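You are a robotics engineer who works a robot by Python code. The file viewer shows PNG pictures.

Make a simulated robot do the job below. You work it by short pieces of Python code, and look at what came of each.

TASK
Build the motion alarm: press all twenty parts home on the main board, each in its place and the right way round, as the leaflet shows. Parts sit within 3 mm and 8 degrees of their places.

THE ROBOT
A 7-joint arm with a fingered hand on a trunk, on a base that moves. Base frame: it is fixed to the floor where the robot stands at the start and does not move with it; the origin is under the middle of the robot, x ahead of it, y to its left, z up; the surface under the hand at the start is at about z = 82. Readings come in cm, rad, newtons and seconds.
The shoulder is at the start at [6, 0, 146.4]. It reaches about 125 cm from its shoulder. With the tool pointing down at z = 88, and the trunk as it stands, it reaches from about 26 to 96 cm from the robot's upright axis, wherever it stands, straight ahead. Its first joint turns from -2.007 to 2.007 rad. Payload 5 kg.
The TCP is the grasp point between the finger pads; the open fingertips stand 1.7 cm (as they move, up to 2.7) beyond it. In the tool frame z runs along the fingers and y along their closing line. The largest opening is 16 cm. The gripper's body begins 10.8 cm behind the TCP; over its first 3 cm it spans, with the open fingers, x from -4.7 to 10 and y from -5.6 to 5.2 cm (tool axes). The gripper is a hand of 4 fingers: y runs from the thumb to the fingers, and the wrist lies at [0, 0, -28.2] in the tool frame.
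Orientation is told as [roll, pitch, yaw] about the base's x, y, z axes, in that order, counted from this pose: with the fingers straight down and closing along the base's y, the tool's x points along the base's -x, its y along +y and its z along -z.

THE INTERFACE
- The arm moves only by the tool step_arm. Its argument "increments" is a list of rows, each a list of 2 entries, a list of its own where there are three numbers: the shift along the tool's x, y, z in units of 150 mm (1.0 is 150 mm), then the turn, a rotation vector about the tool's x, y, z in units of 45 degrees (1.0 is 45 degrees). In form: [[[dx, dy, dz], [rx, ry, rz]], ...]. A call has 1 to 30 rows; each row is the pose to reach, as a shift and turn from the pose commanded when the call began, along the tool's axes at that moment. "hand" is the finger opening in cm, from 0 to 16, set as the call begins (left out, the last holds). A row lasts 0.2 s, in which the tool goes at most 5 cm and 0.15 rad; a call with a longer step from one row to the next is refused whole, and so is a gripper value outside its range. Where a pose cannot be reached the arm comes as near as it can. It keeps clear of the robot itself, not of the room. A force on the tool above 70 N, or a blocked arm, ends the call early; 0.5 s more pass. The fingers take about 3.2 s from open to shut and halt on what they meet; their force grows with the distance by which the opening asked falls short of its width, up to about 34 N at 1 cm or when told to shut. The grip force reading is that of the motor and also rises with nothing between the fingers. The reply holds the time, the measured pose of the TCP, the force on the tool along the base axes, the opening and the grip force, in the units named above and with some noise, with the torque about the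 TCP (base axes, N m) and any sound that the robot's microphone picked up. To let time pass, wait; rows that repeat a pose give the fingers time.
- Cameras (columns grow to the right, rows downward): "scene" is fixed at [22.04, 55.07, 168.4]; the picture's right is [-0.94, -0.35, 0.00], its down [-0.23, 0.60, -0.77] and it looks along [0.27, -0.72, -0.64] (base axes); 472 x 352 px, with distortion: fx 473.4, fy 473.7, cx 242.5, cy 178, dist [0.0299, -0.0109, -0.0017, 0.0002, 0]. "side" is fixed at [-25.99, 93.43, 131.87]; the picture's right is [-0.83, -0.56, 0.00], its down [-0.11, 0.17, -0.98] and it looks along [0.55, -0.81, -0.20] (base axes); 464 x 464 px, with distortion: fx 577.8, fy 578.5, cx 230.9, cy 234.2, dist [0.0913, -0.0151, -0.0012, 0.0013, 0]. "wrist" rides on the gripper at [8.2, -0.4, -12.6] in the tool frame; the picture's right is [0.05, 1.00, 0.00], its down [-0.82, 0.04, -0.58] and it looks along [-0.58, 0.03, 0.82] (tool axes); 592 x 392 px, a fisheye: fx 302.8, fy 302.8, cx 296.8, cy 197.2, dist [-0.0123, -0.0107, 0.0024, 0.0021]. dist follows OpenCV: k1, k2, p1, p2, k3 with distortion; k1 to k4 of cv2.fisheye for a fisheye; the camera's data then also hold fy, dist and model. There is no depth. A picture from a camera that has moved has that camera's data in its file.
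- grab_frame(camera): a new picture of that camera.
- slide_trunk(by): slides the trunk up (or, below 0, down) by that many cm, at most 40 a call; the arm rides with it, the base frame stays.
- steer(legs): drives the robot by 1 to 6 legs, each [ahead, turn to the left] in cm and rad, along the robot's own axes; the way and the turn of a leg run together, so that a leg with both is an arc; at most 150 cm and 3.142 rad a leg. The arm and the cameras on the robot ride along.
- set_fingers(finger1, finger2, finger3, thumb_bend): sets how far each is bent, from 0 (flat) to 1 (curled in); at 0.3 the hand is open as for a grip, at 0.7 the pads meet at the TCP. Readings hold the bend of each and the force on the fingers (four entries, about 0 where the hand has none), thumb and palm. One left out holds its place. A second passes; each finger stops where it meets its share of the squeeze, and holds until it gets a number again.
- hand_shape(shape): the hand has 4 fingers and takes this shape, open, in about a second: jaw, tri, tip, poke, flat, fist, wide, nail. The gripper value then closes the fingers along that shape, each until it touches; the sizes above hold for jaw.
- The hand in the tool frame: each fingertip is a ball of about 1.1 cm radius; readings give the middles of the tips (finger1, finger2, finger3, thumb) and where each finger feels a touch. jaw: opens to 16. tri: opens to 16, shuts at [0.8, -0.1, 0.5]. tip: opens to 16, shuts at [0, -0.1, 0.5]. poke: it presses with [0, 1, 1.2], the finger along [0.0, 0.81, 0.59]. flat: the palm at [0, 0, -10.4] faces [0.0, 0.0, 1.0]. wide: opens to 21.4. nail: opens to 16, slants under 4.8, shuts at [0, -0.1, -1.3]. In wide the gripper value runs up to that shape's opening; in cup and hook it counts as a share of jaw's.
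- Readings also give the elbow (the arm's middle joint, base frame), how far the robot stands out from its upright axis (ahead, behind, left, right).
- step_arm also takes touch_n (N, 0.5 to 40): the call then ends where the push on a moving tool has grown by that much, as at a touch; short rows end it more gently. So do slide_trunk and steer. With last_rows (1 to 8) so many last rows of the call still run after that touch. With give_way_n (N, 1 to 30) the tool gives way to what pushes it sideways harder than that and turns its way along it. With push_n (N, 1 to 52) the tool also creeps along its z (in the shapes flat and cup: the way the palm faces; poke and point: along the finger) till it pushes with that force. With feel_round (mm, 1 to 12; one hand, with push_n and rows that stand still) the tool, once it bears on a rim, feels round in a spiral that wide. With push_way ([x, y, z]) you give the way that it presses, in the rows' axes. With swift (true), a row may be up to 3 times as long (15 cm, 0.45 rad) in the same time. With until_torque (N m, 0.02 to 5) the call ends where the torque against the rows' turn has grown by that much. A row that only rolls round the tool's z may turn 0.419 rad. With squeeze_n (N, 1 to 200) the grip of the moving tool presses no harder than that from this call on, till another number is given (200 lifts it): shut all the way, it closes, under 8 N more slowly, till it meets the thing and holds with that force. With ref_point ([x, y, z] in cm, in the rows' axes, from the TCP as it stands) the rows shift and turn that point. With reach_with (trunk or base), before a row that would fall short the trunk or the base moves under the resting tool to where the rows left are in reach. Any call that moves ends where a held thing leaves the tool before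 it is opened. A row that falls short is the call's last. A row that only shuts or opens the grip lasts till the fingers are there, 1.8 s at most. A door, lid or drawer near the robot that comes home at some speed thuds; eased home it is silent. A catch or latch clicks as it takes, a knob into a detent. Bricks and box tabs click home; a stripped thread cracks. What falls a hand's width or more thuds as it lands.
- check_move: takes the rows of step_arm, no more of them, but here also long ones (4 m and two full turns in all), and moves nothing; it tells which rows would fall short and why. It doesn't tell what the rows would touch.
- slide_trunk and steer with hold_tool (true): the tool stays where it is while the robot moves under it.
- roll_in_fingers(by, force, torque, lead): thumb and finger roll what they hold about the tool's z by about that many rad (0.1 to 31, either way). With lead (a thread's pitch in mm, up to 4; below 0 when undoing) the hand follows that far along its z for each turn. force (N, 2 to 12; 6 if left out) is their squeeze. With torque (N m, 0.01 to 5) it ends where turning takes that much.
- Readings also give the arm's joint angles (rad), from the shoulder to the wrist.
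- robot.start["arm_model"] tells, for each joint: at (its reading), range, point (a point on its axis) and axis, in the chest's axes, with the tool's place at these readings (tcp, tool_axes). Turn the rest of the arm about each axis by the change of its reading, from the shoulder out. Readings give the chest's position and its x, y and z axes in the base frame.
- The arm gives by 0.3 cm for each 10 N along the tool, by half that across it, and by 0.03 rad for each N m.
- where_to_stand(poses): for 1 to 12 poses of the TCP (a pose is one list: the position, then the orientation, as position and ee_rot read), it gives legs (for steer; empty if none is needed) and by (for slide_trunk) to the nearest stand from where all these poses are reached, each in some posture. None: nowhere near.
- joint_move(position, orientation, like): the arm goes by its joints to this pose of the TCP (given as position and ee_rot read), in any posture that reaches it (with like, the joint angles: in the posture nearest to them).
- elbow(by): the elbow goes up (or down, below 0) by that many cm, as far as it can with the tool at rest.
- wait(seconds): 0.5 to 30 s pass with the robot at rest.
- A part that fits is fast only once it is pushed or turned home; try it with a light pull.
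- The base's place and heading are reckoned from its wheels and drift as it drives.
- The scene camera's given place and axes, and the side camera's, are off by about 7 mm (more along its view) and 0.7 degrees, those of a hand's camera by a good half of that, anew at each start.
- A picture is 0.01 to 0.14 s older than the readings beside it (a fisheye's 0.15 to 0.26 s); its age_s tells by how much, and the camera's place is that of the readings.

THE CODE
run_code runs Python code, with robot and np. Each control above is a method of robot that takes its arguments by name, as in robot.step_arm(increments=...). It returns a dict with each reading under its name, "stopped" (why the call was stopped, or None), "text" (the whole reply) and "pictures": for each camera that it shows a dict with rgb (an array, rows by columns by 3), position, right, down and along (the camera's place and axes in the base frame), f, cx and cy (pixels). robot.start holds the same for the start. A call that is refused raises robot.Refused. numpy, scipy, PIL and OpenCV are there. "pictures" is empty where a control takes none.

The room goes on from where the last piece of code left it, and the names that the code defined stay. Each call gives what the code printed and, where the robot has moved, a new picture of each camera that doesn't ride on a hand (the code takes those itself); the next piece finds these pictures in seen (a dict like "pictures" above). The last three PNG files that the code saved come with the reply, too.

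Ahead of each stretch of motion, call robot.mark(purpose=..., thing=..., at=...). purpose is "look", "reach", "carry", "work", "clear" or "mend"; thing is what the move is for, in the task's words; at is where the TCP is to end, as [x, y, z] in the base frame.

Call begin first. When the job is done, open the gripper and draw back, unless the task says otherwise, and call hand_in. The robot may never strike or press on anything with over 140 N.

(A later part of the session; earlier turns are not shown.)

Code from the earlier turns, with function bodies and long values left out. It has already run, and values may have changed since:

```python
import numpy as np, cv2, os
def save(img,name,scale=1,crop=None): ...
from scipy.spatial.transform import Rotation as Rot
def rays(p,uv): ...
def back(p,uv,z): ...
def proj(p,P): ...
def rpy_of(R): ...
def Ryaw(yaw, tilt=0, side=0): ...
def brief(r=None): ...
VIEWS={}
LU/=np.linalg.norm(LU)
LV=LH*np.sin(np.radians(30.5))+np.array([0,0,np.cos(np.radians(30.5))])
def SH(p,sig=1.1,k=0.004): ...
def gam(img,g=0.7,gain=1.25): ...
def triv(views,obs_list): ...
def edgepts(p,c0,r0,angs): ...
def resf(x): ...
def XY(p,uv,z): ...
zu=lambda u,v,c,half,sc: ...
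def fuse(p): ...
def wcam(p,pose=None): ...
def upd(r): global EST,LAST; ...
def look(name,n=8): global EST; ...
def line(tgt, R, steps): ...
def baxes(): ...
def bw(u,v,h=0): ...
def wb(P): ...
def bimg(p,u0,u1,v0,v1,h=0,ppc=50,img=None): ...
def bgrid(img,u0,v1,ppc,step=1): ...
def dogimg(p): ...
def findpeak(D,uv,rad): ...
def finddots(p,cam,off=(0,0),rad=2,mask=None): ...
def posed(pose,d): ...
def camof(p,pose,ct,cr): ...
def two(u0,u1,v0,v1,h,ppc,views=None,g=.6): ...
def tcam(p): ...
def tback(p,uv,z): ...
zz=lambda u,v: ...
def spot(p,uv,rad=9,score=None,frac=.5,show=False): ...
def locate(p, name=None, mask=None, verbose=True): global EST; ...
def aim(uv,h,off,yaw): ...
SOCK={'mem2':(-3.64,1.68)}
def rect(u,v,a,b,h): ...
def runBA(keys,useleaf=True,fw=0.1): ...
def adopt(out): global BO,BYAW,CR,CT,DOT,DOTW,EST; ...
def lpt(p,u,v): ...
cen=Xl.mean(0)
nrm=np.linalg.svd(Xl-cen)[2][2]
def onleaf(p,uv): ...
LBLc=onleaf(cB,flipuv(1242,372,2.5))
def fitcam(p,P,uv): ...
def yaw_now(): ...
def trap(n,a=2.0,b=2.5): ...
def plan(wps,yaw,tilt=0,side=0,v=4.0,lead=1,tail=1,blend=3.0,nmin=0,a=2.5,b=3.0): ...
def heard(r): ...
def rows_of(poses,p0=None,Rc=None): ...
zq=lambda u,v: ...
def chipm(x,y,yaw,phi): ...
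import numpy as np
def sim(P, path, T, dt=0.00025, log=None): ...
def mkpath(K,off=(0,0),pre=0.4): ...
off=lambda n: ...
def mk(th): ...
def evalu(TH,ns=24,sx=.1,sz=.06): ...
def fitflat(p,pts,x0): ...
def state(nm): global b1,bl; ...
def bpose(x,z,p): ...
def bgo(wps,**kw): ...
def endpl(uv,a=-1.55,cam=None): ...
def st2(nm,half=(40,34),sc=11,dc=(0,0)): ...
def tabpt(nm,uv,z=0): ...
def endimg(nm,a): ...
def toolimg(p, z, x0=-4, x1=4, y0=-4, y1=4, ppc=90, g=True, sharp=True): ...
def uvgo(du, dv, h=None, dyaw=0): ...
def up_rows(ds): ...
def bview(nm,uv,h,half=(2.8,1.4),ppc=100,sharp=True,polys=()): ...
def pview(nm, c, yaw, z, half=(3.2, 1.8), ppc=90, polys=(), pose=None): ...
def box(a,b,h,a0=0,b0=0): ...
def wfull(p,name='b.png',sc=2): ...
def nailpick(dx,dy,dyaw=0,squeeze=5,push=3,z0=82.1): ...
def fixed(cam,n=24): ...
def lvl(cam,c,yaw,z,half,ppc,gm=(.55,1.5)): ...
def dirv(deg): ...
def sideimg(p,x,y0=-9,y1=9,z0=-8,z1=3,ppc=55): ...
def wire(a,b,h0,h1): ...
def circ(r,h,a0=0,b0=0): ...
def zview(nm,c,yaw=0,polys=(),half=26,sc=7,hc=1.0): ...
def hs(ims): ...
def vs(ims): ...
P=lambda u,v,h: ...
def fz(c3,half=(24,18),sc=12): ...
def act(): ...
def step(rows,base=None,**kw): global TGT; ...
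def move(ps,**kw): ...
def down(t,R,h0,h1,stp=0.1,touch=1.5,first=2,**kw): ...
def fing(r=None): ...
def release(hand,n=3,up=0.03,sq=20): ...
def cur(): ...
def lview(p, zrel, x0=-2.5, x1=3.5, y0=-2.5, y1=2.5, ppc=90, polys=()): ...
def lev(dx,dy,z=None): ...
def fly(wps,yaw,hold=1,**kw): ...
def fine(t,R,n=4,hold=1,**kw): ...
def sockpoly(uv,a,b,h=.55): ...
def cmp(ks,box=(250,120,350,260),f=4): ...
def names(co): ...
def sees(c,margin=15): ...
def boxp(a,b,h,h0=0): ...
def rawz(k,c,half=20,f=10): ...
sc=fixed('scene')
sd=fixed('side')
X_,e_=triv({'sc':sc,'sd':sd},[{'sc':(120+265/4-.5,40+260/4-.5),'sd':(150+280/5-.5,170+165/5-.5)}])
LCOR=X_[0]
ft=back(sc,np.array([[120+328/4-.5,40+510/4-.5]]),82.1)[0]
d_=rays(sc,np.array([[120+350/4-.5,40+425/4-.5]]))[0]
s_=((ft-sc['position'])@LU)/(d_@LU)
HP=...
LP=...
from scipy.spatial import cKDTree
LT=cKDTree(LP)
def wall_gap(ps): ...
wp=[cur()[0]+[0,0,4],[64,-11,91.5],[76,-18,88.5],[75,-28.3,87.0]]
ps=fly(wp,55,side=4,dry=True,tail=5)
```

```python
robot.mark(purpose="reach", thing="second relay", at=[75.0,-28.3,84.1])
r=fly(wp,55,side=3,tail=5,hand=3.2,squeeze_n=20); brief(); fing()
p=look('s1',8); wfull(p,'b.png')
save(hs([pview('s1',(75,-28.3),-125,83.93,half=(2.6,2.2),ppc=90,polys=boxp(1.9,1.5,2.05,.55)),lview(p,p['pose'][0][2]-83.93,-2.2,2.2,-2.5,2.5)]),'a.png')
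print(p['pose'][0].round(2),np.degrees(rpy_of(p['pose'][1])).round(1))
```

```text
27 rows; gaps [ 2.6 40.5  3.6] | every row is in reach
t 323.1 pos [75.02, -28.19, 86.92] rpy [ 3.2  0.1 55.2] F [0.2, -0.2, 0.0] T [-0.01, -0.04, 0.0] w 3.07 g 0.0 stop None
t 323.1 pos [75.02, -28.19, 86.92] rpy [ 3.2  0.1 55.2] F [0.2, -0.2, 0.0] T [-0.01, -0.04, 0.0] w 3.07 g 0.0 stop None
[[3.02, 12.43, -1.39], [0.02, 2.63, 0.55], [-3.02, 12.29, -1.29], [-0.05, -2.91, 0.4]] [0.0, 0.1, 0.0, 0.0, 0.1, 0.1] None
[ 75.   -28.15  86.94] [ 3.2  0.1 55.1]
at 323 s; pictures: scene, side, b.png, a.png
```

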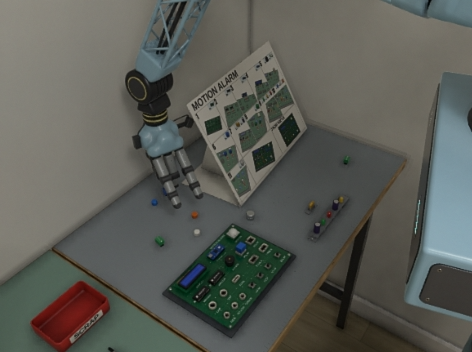

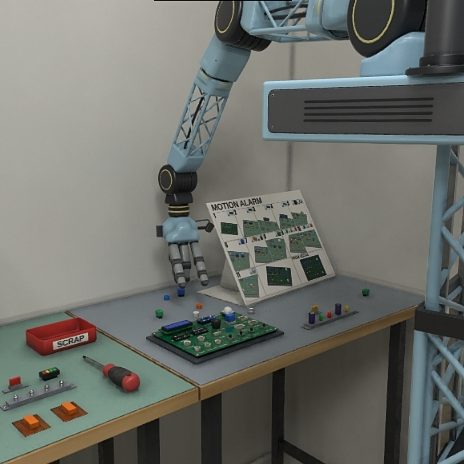

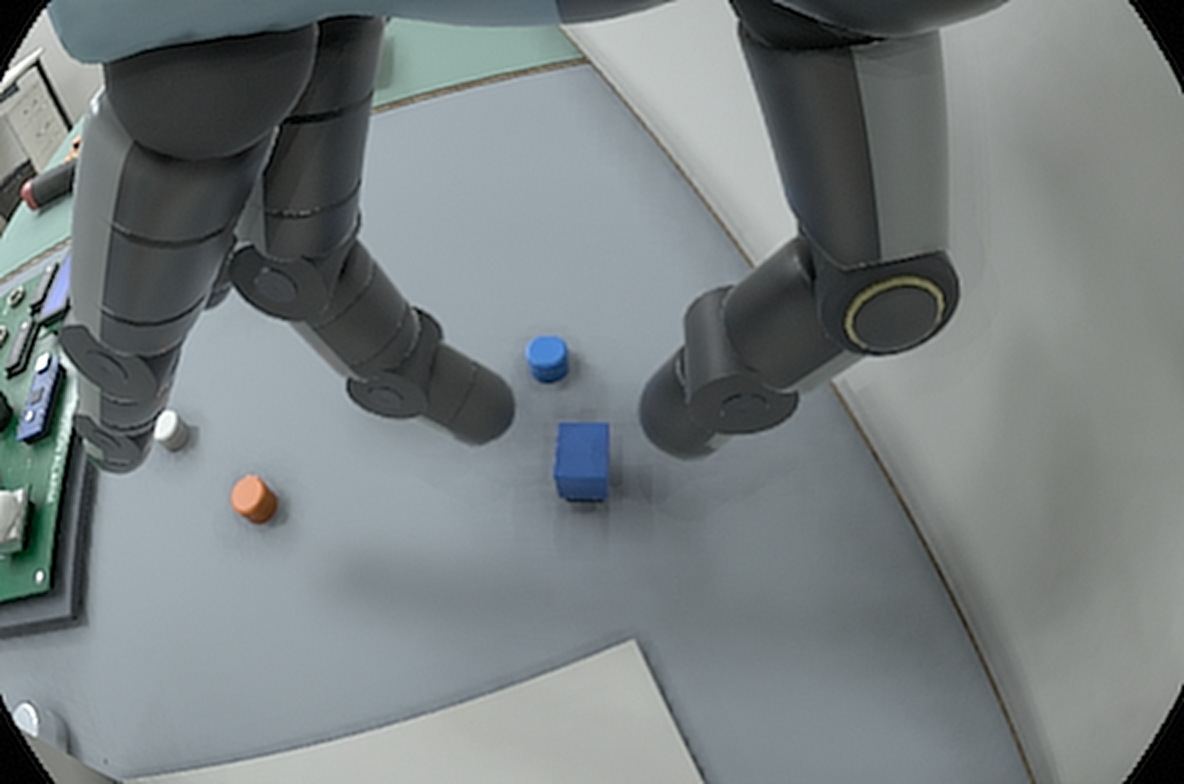

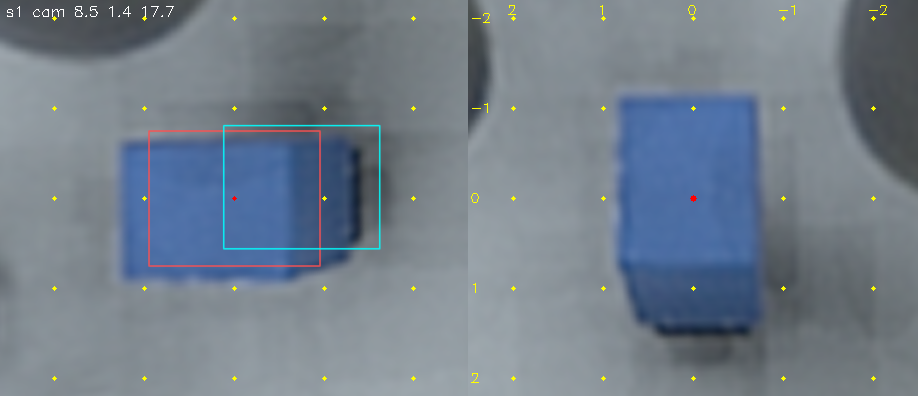

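```python
tq=np.array([75.0,-28.15,84.1])+0.02*dirv(145)[:3] if len(dirv(0))==3 else np.r_[np.array([75.0,-28.15])+0.02*dirv(145),84.1]
Rq=Ryaw(55,0,3)
r=fine(tq,Rq,n=5,hold=1,touch_n=3); brief(); fing()
r=step([[[0,0,0],[0,0,0]]]*6,hand=0.6,squeeze_n=2.7); brief(); fing()
p=look('s2',6)
save(lview(p,p['pose'][0][2]-83.93,-2.2,2.2,-2.5,2.5),'a.png')
```

```text
t 324.9 pos [74.96, -28.07, 84.06] rpy [ 3.   0.1 55.1] F [0.5, -0.1, 0.1] T [-0.02, -0.01, -0.01] w 3.07 g 0.0 stop None
t 324.9 pos [74.96, -28.07, 84.06] rpy [ 3.   0.1 55.1] F [0.5, -0.1, 0.1] T [-0.02, -0.01, -0.01] w 3.07 g 0.0 stop None
[[3.02, 12.43, -1.39], [0.02, 2.63, 0.55], [-3.02, 12.29, -1.29], [-0.05, -2.91, 0.4]] [0.0, 0.1, 0.0, 0.1, 0.0, 0.1] None
t 327.1 pos [74.96, -28.08, 84.07] rpy [ 3.1  0.1 54.9] F [-0.1, 0.1, 0.6] T [-0.01, -0.01, 0.0] w 1.12 g 2.8 stop None
[[3.01, 11.33, -0.5], [-0.07, 1.7, 0.71], [-2.99, 11.29, -0.62], [0.0, -1.86, 0.39]] [0.0, 3.0, 0.0, 0.1, 3.1, 0.0] [None, [0.06, 0.76, 0.63], None, [-0.01, -0.82, 0.5]]
at 327 s; pictures: scene, side, a.png
```

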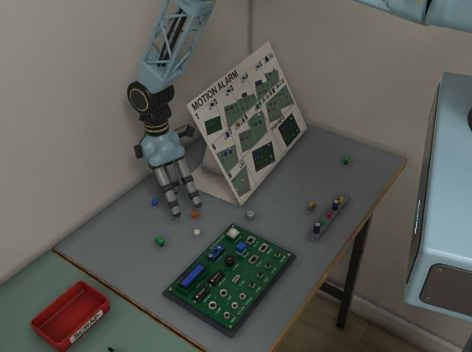

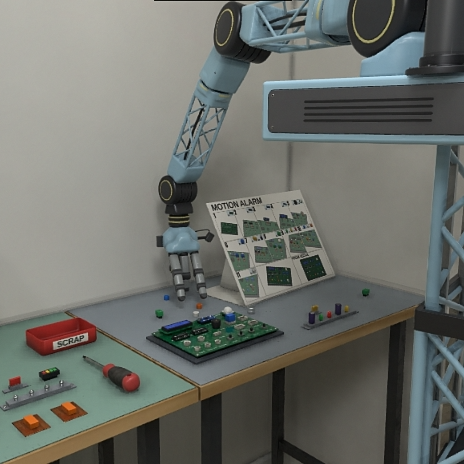

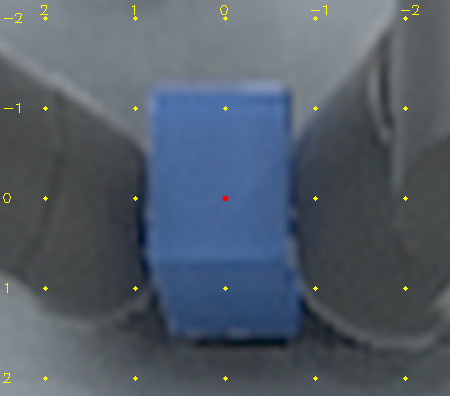

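```python
off=(-0.26,0.05); 
tm,_=aim(SOCK['relay2'][:2],3.05,off,75.6); print(tm,wb(tm))
robot.mark(purpose="carry", thing="second relay", at=[float(tm[0]),float(tm[1]),85.9])
c0=cur()[0]
wp=[c0+[0,0,3.4],[73.5,-19.5,88.8],[62,-15.5,89.8],tm+[0,0,2.6],tm]
r=fly(wp,75.6,side=3,v=3.2,lead=3,tail=3,blend=2.0,a=4,b=4); fing()
p=look('s3',8); locate(p); wfull(p,'b.png')
save(hs([cmp(['s2','s3']),]),'a.png')
```

```text
[ 47.66543013 -18.44597587  86.80573468] [9.97996844 1.69016384 3.05      ]
17 rows; gaps [ 2.6 40.7  3.3] | every row is in reach
t 330.9 pos [47.56, -18.54, 86.56] rpy [ 2.9  0.1 75.6] F [-0.1, -0.4, 0.4] T [0.01, 0.0, 0.01] w 1.07 g 2.3 stop None
[[3.07, 11.38, -0.56], [-0.07, 1.7, 0.71], [-3.04, 11.2, -0.48], [0.0, -1.86, 0.39]] [0.0, 3.0, 0.0, 0.0, 3.0, 0.0] [None, [-0.03, 0.85, 0.5], None, [-0.04, -0.79, 0.47]]
located with 18 dots, err 0.17 shift [0.06 0.16 0.06] [ 0.0005 -0.0009  0.0015] tcp uvh [9.94 1.56 2.88] rpy [2.880e+00 1.000e-02 7.567e+01]
at 331 s; pictures: scene, side, b.png, a.png
```

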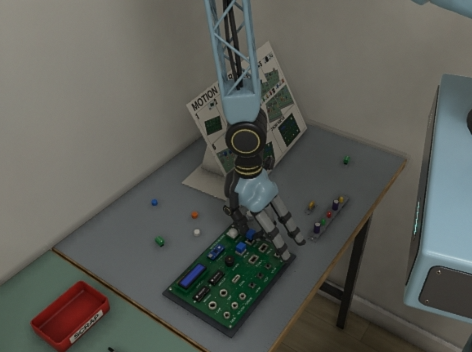

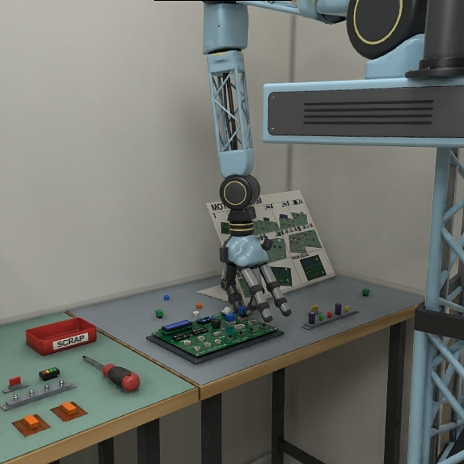

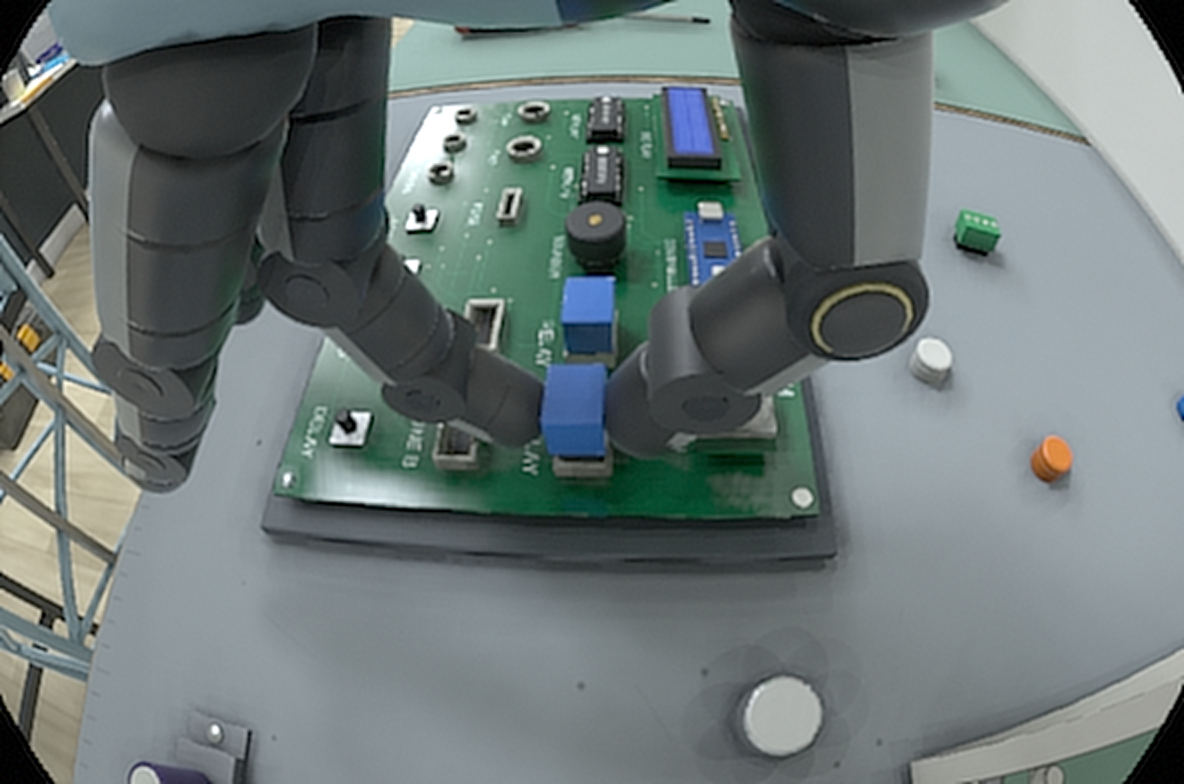

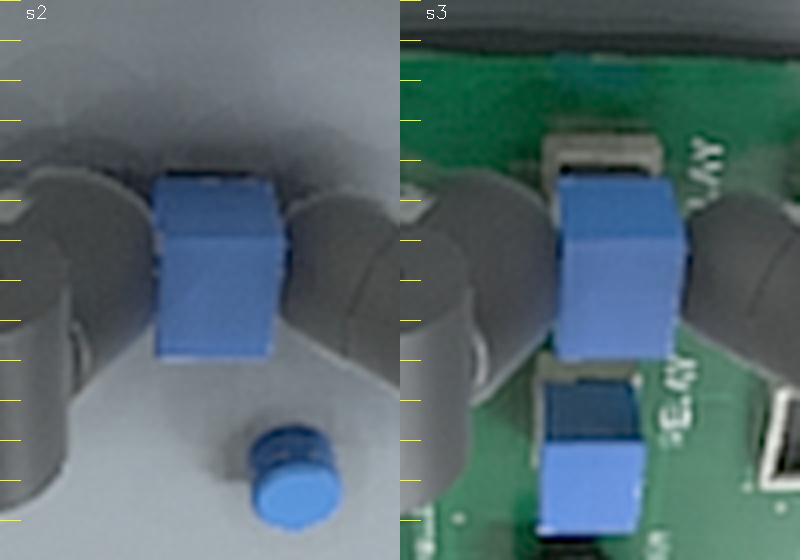

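```python
hT=wb(p['pose'][0])[2]
ims=[bview('s3',(9.72,1.64),h,half=(2.2,1.5),ppc=110) for h in (0.55,hT-2.17+0.55,hT-2.17+2.05)]
save(hs(ims),'a.png')
```

```text
at 331 s; pictures: a.png
```

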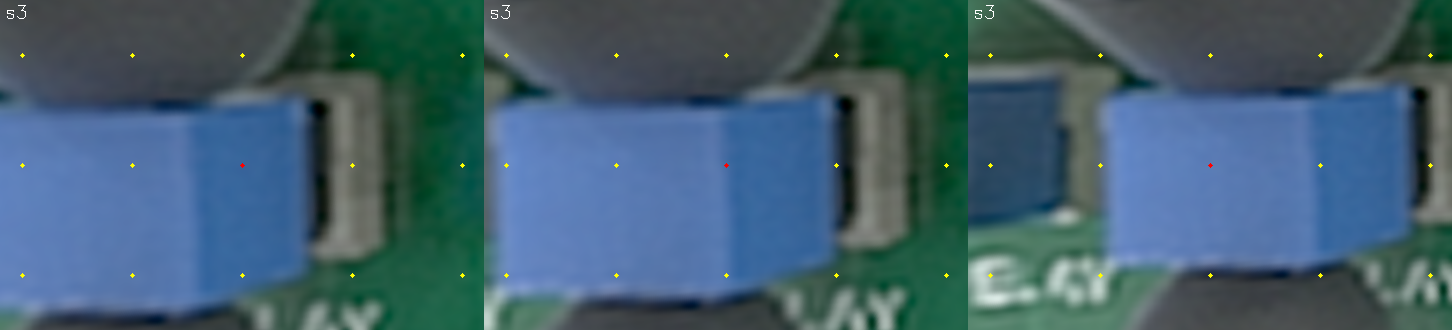

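```python
tm=uvgo(0.0,0.12); Rq=Ryaw(75.6,0,3); z0=cur()[0][2]
robot.mark(purpose="work", thing="second relay", at=[float(tm[0]),float(tm[1]),85.9])
r=down(tm,Rq,z0-0.05,z0-1.0,stp=0.11,touch=3); brief()
p=look('s4',6); locate(p)
hT=wb(p['pose'][0])[2]
ims=[bview('s4',(9.72,1.64),h,half=(2.2,1.5),ppc=110) for h in (0.55,hT-2.17+0.55,hT-2.17+2.05)]
save(hs(ims),'a.png'); save(cmp(['s3','s4']),'b.png')
```

```text
t 333.1 pos [47.73, -18.61, 86.23] rpy [ 2.9  0.1 75.6] F [-0.2, 0.2, 0.8] T [0.0, 0.03, 0.0] w 1.07 g 2.8 stop stopped in row 8: the force on the tool changed by as much as was asked; the commanded pose now lies on the row's line, as far along as the tool got
[0.0, 3.3, 0.1, 0.1, 3.2, 0.0] [None, [-0.04, 0.81, 0.64], None, [0.02, -0.8, 0.54]]
t 333.1 pos [47.73, -18.61, 86.23] rpy [ 2.9  0.1 75.6] F [-0.2, 0.2, 0.8] T [0.0, 0.03, 0.0] w 1.07 g 2.8 stop stopped in row 8: the force on the tool changed by as much as was asked; the commanded pose now lies on the row's line, as far along as the tool got
located with 20 dots, err 0.2 shift [ 0.08  0.17 -0.04] [ 0.0008 -0.0005  0.0001] tcp uvh [9.96 1.84 2.44] rpy [2.880e+00 6.000e-02 7.562e+01]
at 333 s; pictures: scene, side, a.png, b.png
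```

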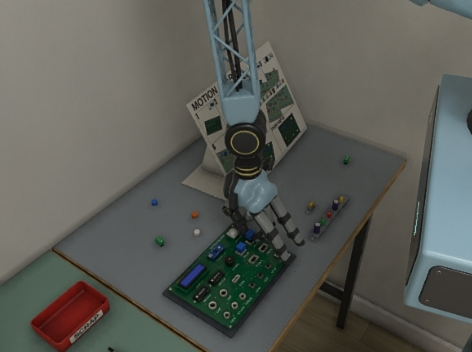

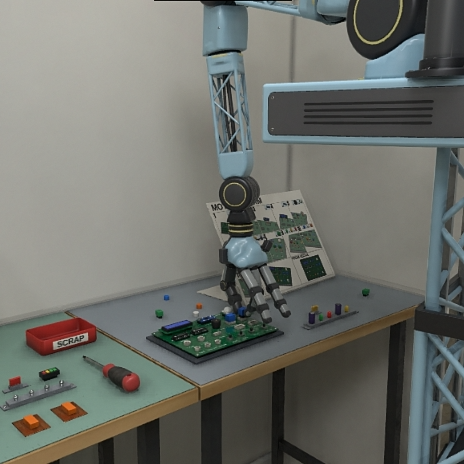

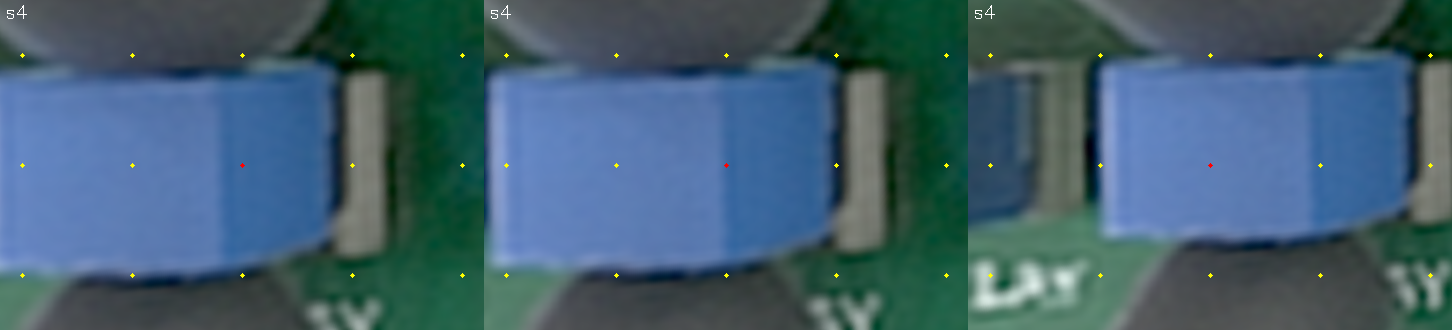

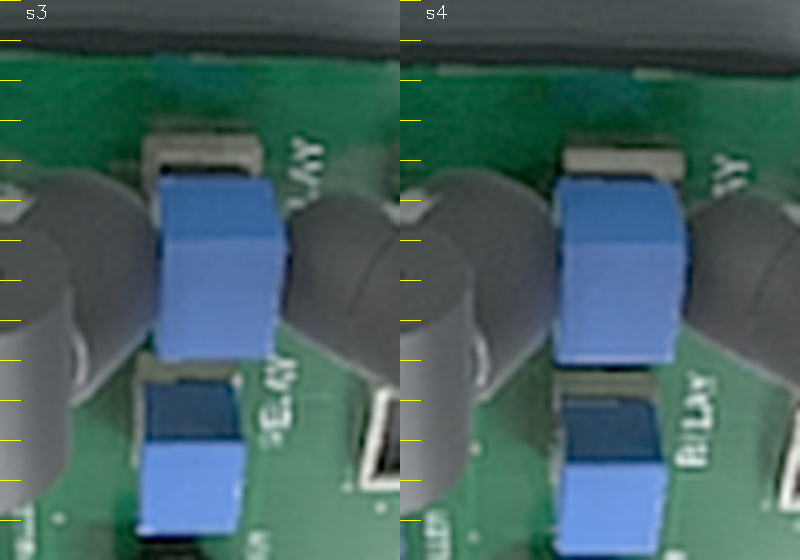

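```python
r=step([[[0,y/15,0],[0,0,0]] for y in (0.07,0.14,0.14,0.14,0.14)],push_n=4); fing()
p=look('s5',6); locate(p)
hT=wb(p['pose'][0])[2]
ims=[bview('s5',(9.72,1.64),h,half=(2.2,1.5),ppc=110) for h in (0.55,2.05,2.3)]
save(hs(ims),'a.png'); save(cmp(['s4','s5']),'b.png')
```

```text
[[3.07, 11.38, -0.56], [-0.07, 1.7, 0.71], [-3.04, 11.2, -0.48], [0.0, -1.86, 0.39]] [0.0, 3.2, 0.1, 0.0, 4.2, 0.0] [None, [0.07, 0.65, 0.58], None, [-0.04, -0.75, 0.51]]
located with 21 dots, err 0.22 shift [ 0.1   0.13 -0.07] [-0.0016 -0.0009  0.0003] tcp uvh [9.89 1.66 2.39] rpy [2.790e+00 7.000e-02 7.563e+01]
at 334 s; pictures: scene, side, a.png, b.png
```

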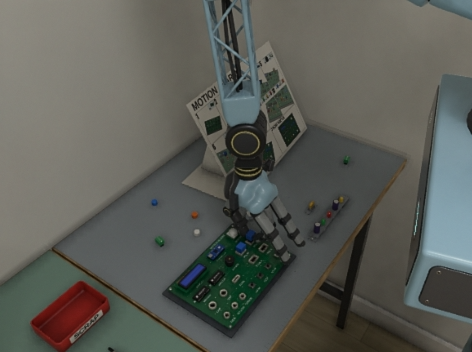

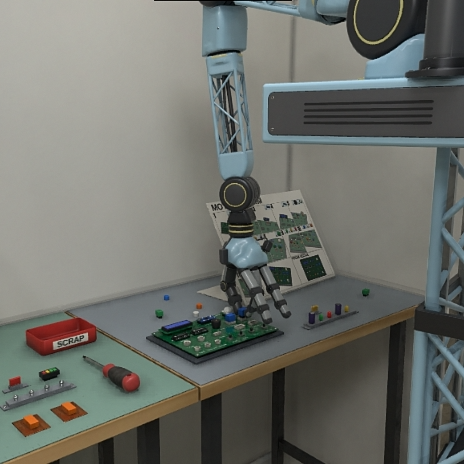

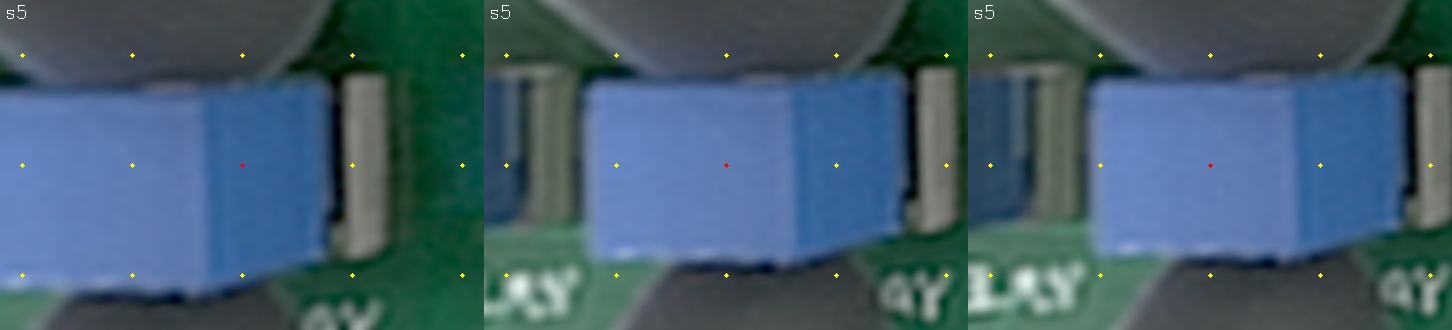

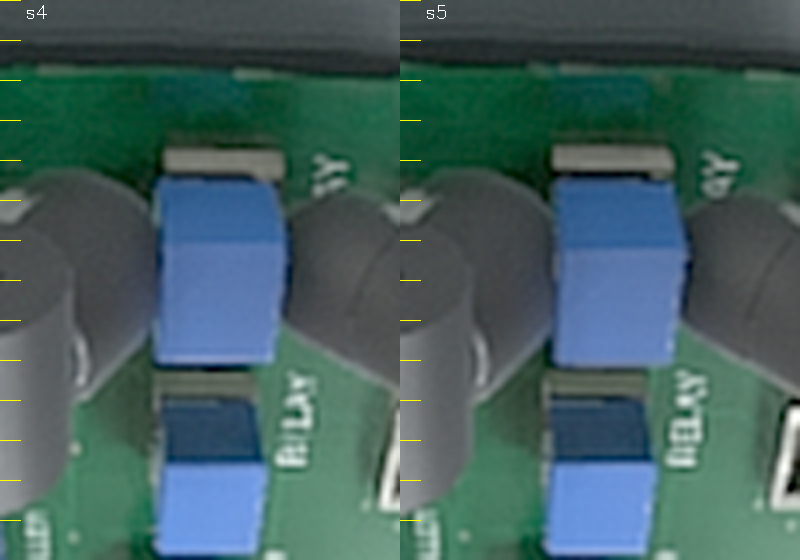

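```python
r=step([[[0.05/15,0,0],[0,0,0]]]*7,hand=0.3,squeeze_n=5.5,push_n=8); fing()
p=look('s6',6); locate(p)
ims=[bview('s6',(9.72,1.64),h,half=(2.2,1.5),ppc=110) for h in (0.55,2.05,2.3)]
save(hs(ims),'a.png'); save(cmp(['s5','s6']),'b.png')
```

```text
[[3.0, 9.66, 0.33], [-0.04, 1.42, 0.49], [-2.98, 9.76, 0.26], [0.07, -1.7, 0.36]] [0.0, 6.4, 0.0, 0.0, 5.1, 0.0] [None, [-0.08, 0.54, 0.5], None, [0.05, -0.97, 0.44]]
located with 19 dots, err 0.19 shift [ 0.18  0.15 -0.08] [-0.001  -0.0018 -0.0007] tcp uvh [9.94 1.53 2.03] rpy [2.770e+00 7.000e-02 7.565e+01]
at 337 s; pictures: scene, side, a.png, b.png
```

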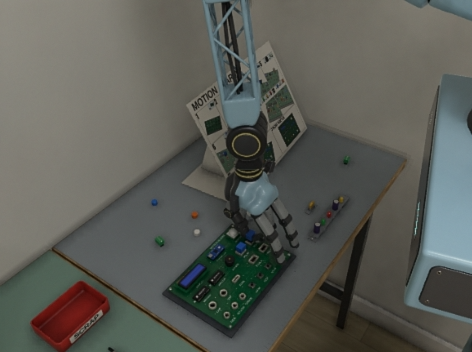

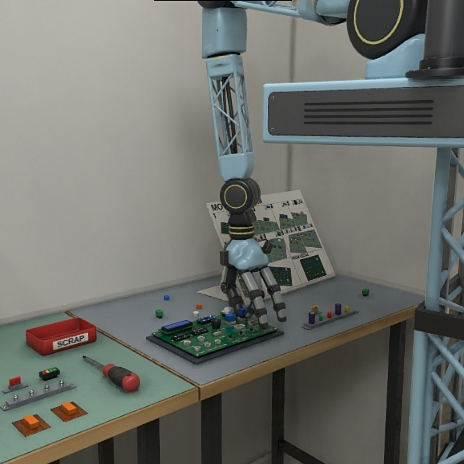

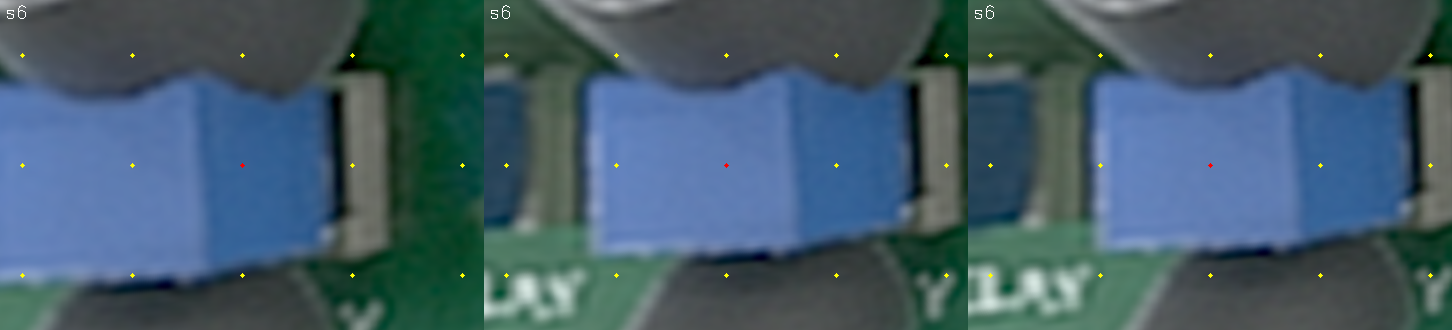

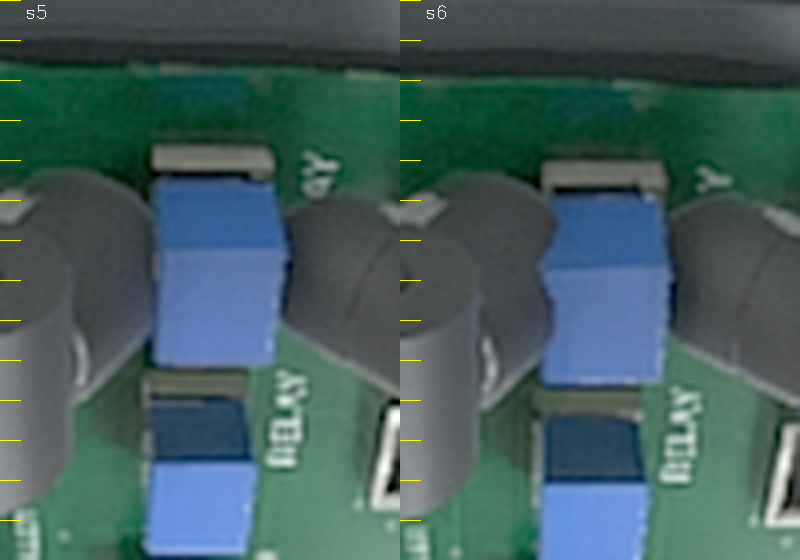

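```python
print(r['text'][:420])
ims=[rawz(k,bw(10.6,1.64,0.7).reshape(3),22,10) for k in ('s3','s4','s5','s6')]
ims2=[rawz(k,bw(4.9,1.64,0.7).reshape(3),22,10) for k in ('r4','rl1a','rl1b','rl1c')]
save(vs([hs(ims),hs(ims2)]),'a.png')
save(fz(bw(8,1.64,1.5),half=(20,15),sc=16),'b.png')
```

```text
clock: 336.6
position: [47.42, -18.54, 85.85]
ee_rot: [0.05, 0.001, 1.321]
ft_force: [-1.3, 1.5, 6.7]
mean force: [-1.38, 0.97, 6.58]
ft_torque: [-0.07, -0.01, 0.02]
gripper_width: 1.2
grasp_force: 5.7
shape: tip
bend: [0.25, 0.69, 0.24, 0.67]
finger forces: [0.0, 6.4, 0.0, 0.0, 5.1, 0.0]
fingertips: [[3.0, 9.66, 0.33], [-0.04, 1.42, 0.49], [-2.98, 9.76, 0.26], [0.07, -1.7, 0.36]]
touch: [-, [-0.08, 0.54, 0.5], -, [0
at 337 s; pictures: a.png, b.png
```

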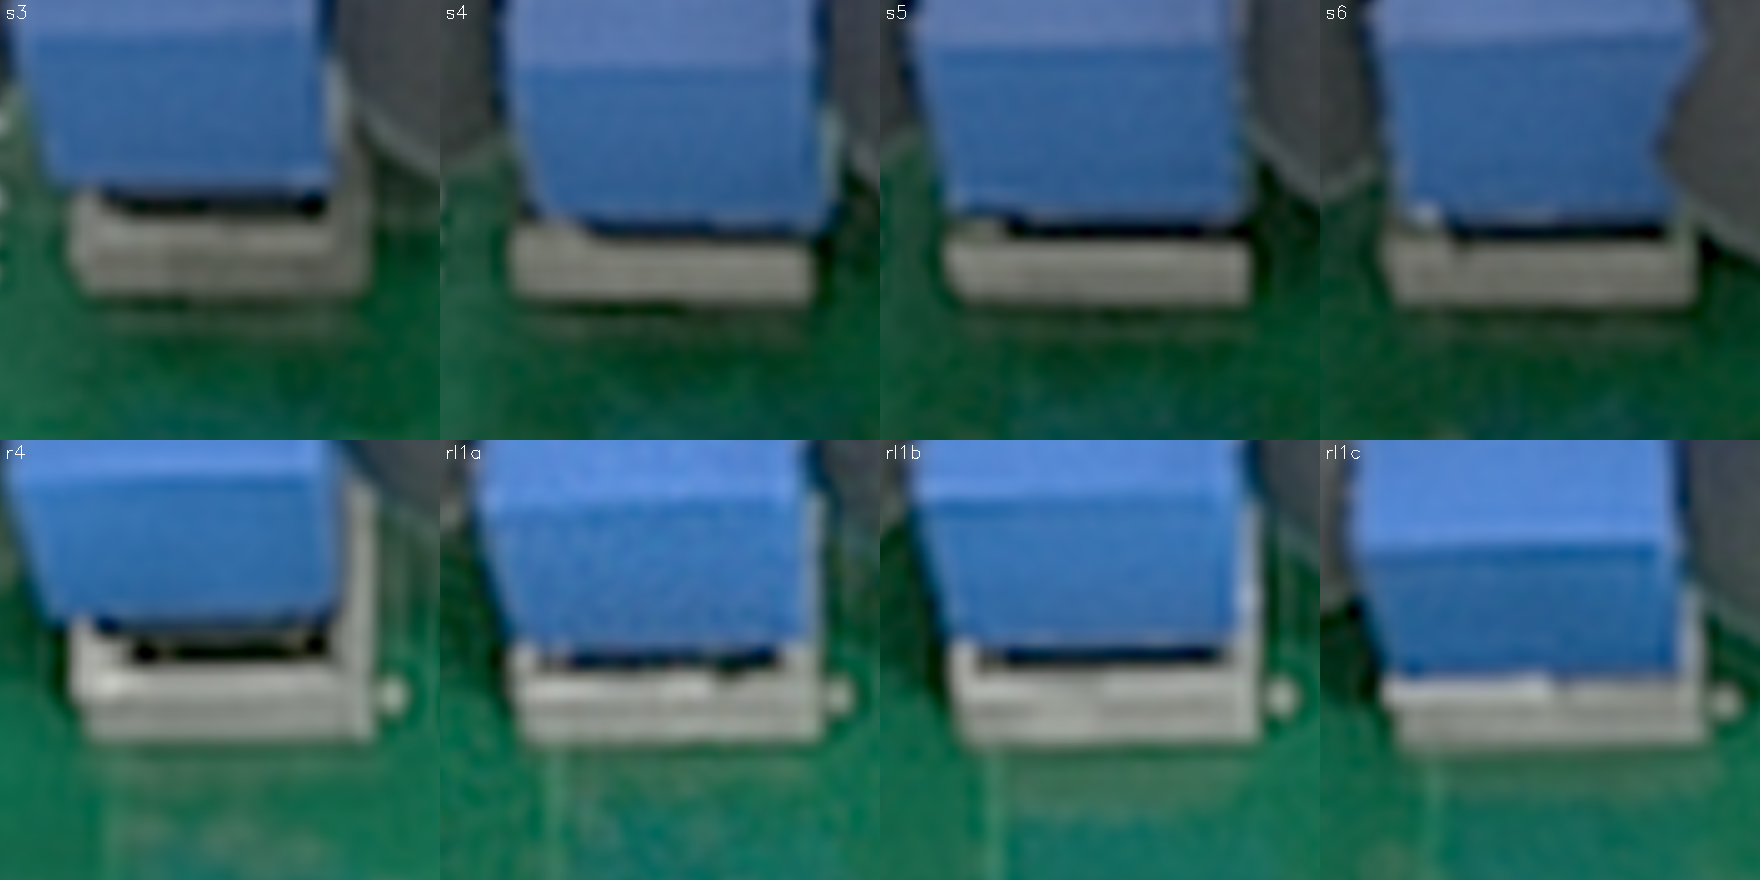

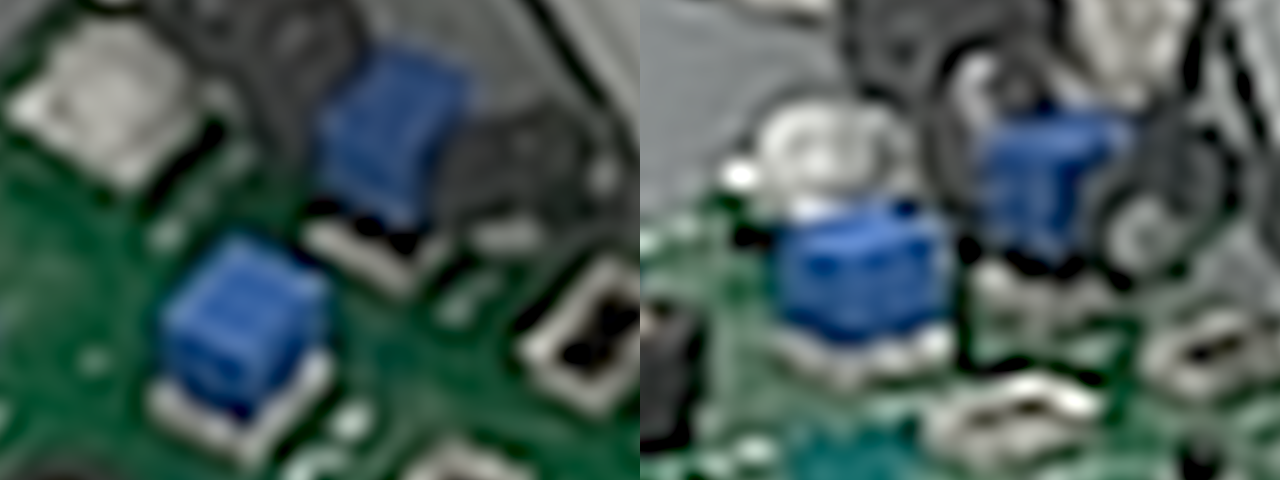

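```python
r=step([[[0,0,-0.25/15],[0,0,0]],[[-0.16/15,0,-0.35/15],[0,0,0]],[[-0.16/15,0,-0.3/15],[0,0,0]]]); fing()
r=step([[[0,0,0],[0,0,0]]]*4,push_n=5); fing()
p=look('s7',6); locate(p)
ims=[bview('s7',(9.72,1.64),h,half=(2.2,1.5),ppc=110) for h in (0.55,2.05,2.3)]
save(hs(ims),'a.png'); save(hs([rawz(k,bw(10.6,1.64,0.7).reshape(3),22,10) for k in ('s3','s6','s7')]),'b.png')
```

```text
[[3.0, 9.66, 0.33], [-0.04, 1.42, 0.49], [-2.98, 9.76, 0.26], [0.07, -1.7, 0.36]] [0.0, 5.9, 0.0, 0.1, 3.7, 0.1] [None, [0.02, 0.66, 0.43], None, [-0.02, -1.01, 0.37]]
[[3.0, 9.66, 0.33], [-0.04, 1.42, 0.49], [-2.98, 9.76, 0.26], [0.07, -1.7, 0.36]] [0.0, 6.7, 0.0, 0.0, 3.7, 0.0] [None, [-0.01, 0.59, 0.52], None, [0.0, -1.04, 0.37]]
located with 19 dots, err 0.21 shift [ 0.1   0.18 -0.03] [-0.0011 -0.0023 -0.0005] tcp uvh [9.81 1.55 2.04] rpy [ 2.77  0.11 75.67]
at 338 s; pictures: scene, side, a.png, b.png
```

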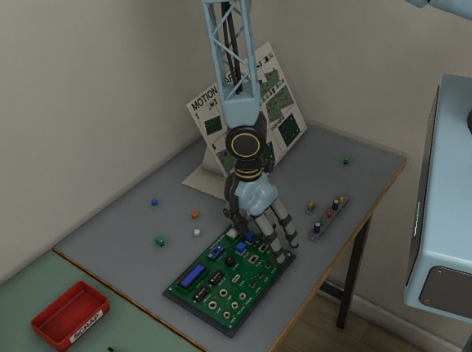

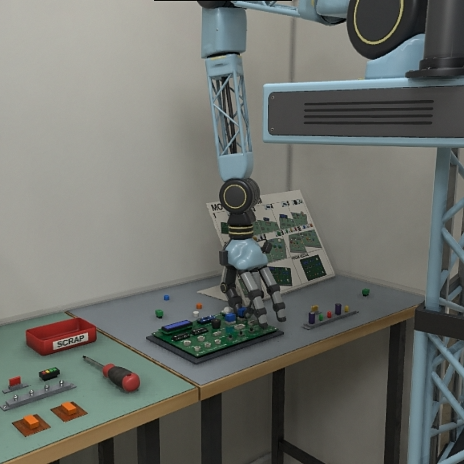

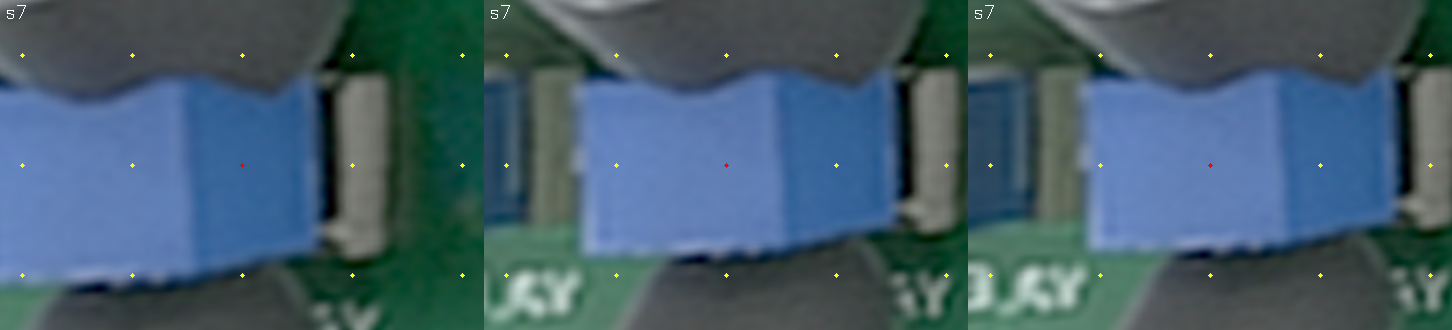

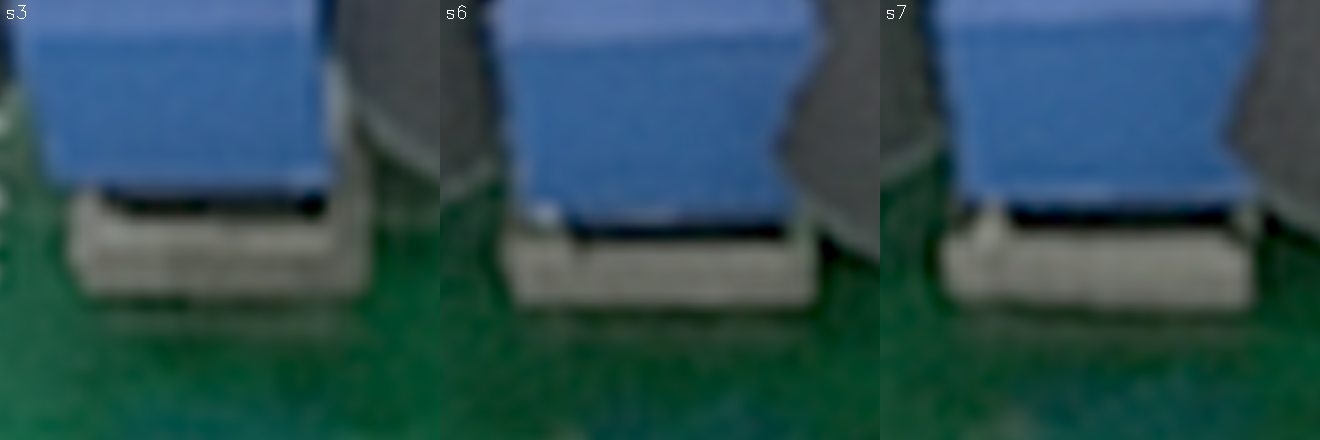

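```python
r=step([[[0,y/15,0],[0,0,0]] for y in (0.08,0.16,0.22,0.22,0.22)],push_n=4); fing(); print(r['position'],r['ft_force'])
p=look('s8',6); locate(p)
ims=[bview('s8',(9.72,1.64),h,half=(2.2,1.5),ppc=110) for h in (0.55,2.05,2.3)]
save(hs(ims),'a.png'); save(hs([rawz(k,bw(10.6,1.64,0.7).reshape(3),22,10) for k in ('s3','s7','s8')]),'b.png')
```

```text
[[3.0, 9.66, 0.33], [-0.04, 1.42, 0.49], [-2.96, 9.73, 0.3], [0.02, -1.76, 0.4]] [0.0, 4.2, 0.1, 0.0, 4.7, 0.1] [None, [-0.03, 0.48, 0.44], None, [0.0, -0.98, 0.39]]
[47.52, -18.31, 85.8] [0.4, 0.1, 3.0]
located with 20 dots, err 0.17 shift [ 0.04  0.14 -0.04] [-0.0014 -0.0011 -0.0001] tcp uvh [9.74 1.45 2.01] rpy [ 2.76  0.09 75.71]
at 340 s; pictures: scene, side, a.png, b.png
```

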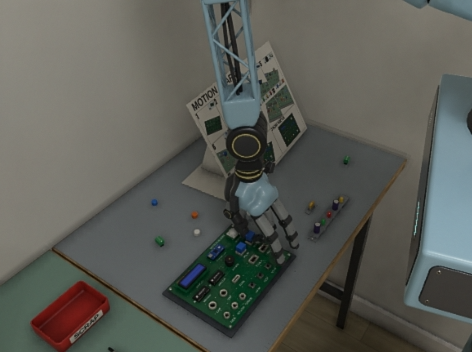

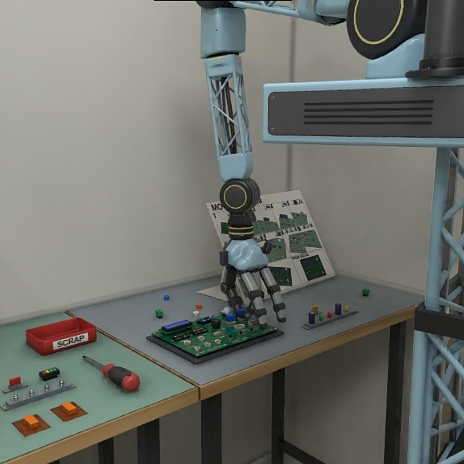

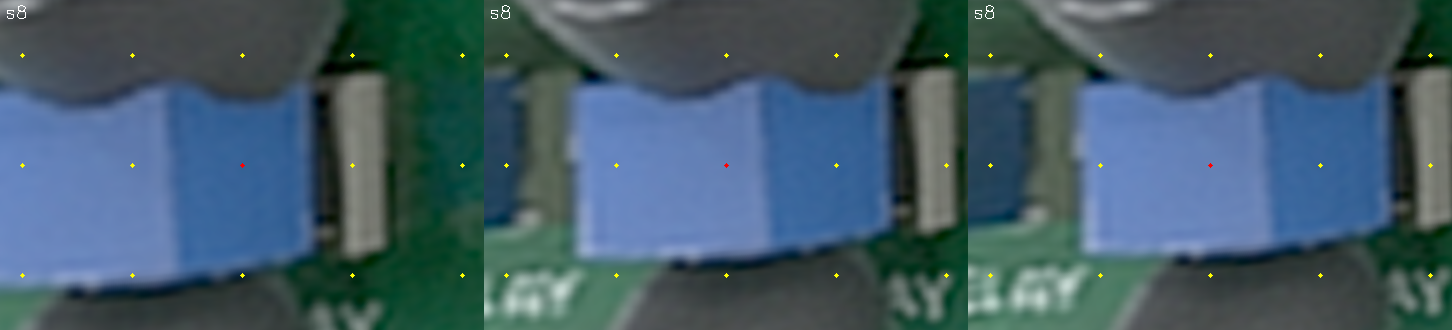

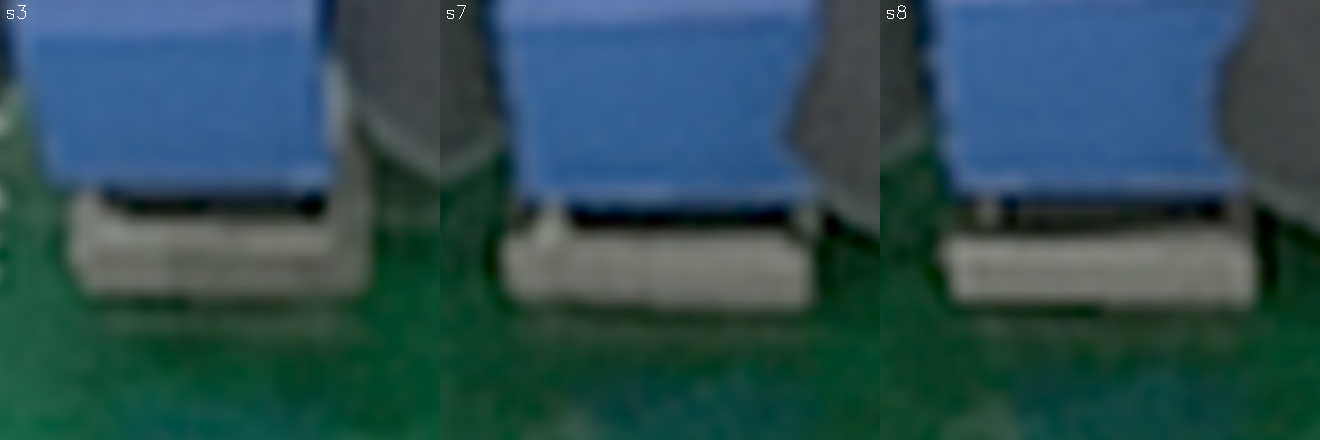

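```python
sc=fixed('scene',32); sd=fixed('side',32)
def zo(cam,c,half=(14,12),f=24,lines=(),flip=False):
    uv=proj(cam,np.array([c],float).reshape(1,3))[0]
    img=gam(SH(cam,.8,.03)['rgb'].clip(0,255),.65,1.2).astype(np.float32)
    M=np.array([[f,0,(half[0]-uv[0])*f],[0,f,(half[1]-uv[1])*f]],float)
    im=np.ascontiguousarray(cv2.warpAffine(img,M,(2*half[0]*f,2*half[1]*f),flags=cv2.INTER_CUBIC).clip(0,255).astype(np.uint8))
    cols=[(255,80,80),(0,255,255),(255,255,0),(255,0,255)]
    for i,group in enumerate(lines):
        for W in group:
            q=proj(cam,np.array(W,float))*f+M[:,2]; cv2.polylines(im,[(q*16).round().astype(np.int32)],False,cols[i%4],1,cv2.LINE_AA,4)
    return cv2.rotate(im,cv2.ROTATE_180) if flip else im
def boxw(uv,a,b,h0,h1,rv=(0,0,0),piv=0.55):
    Rr=Rot.from_rotvec(np.radians(rv)).as_matrix(); cs=[(-a/2,-b/2),(a/2,-b/2),(a/2,b/2),(-a/2,b/2),(-a/2,-b/2)]
    L=[[(x,y,h) for x,y in cs] for h in(h0,h1)]+[[(x,y,h0),(x,y,h1)] for x,y in cs[:4]]
    out=[]
    for l in L:
        q=(np.array(l)-[0,0,piv])@Rr.T+[uv[0],uv[1],piv]; out.append(np.array([bw(*w).reshape(3) for w in q]))
    return out
g=[boxw((5.76,1.64),1.9,1.5,.55,2.05)+boxw((9.72,1.64),1.9,1.5,1.05,2.55),boxw((5.76,1.64),2.06,1.66,0,.55)+boxw((9.72,1.64),2.06,1.66,0,.55)]
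c_=bw(7.9,1.64,1.4)
save(vs([hs([zo(sc,c_,(16,15),20,gg),zo(sd,c_,(16,15),20,gg)]) for gg in ((),g)]),'a.png')
q=wcam(VIEWS['s8']); q['rgb']=VIEWS['s8']['rgb']
save(hs([zo(q,bw(9.4,1.64,1.4),(32,40),10,gg,True) for gg in((),g)]),'b.png')
```

```text
at 340 s; pictures: a.png, b.png
```

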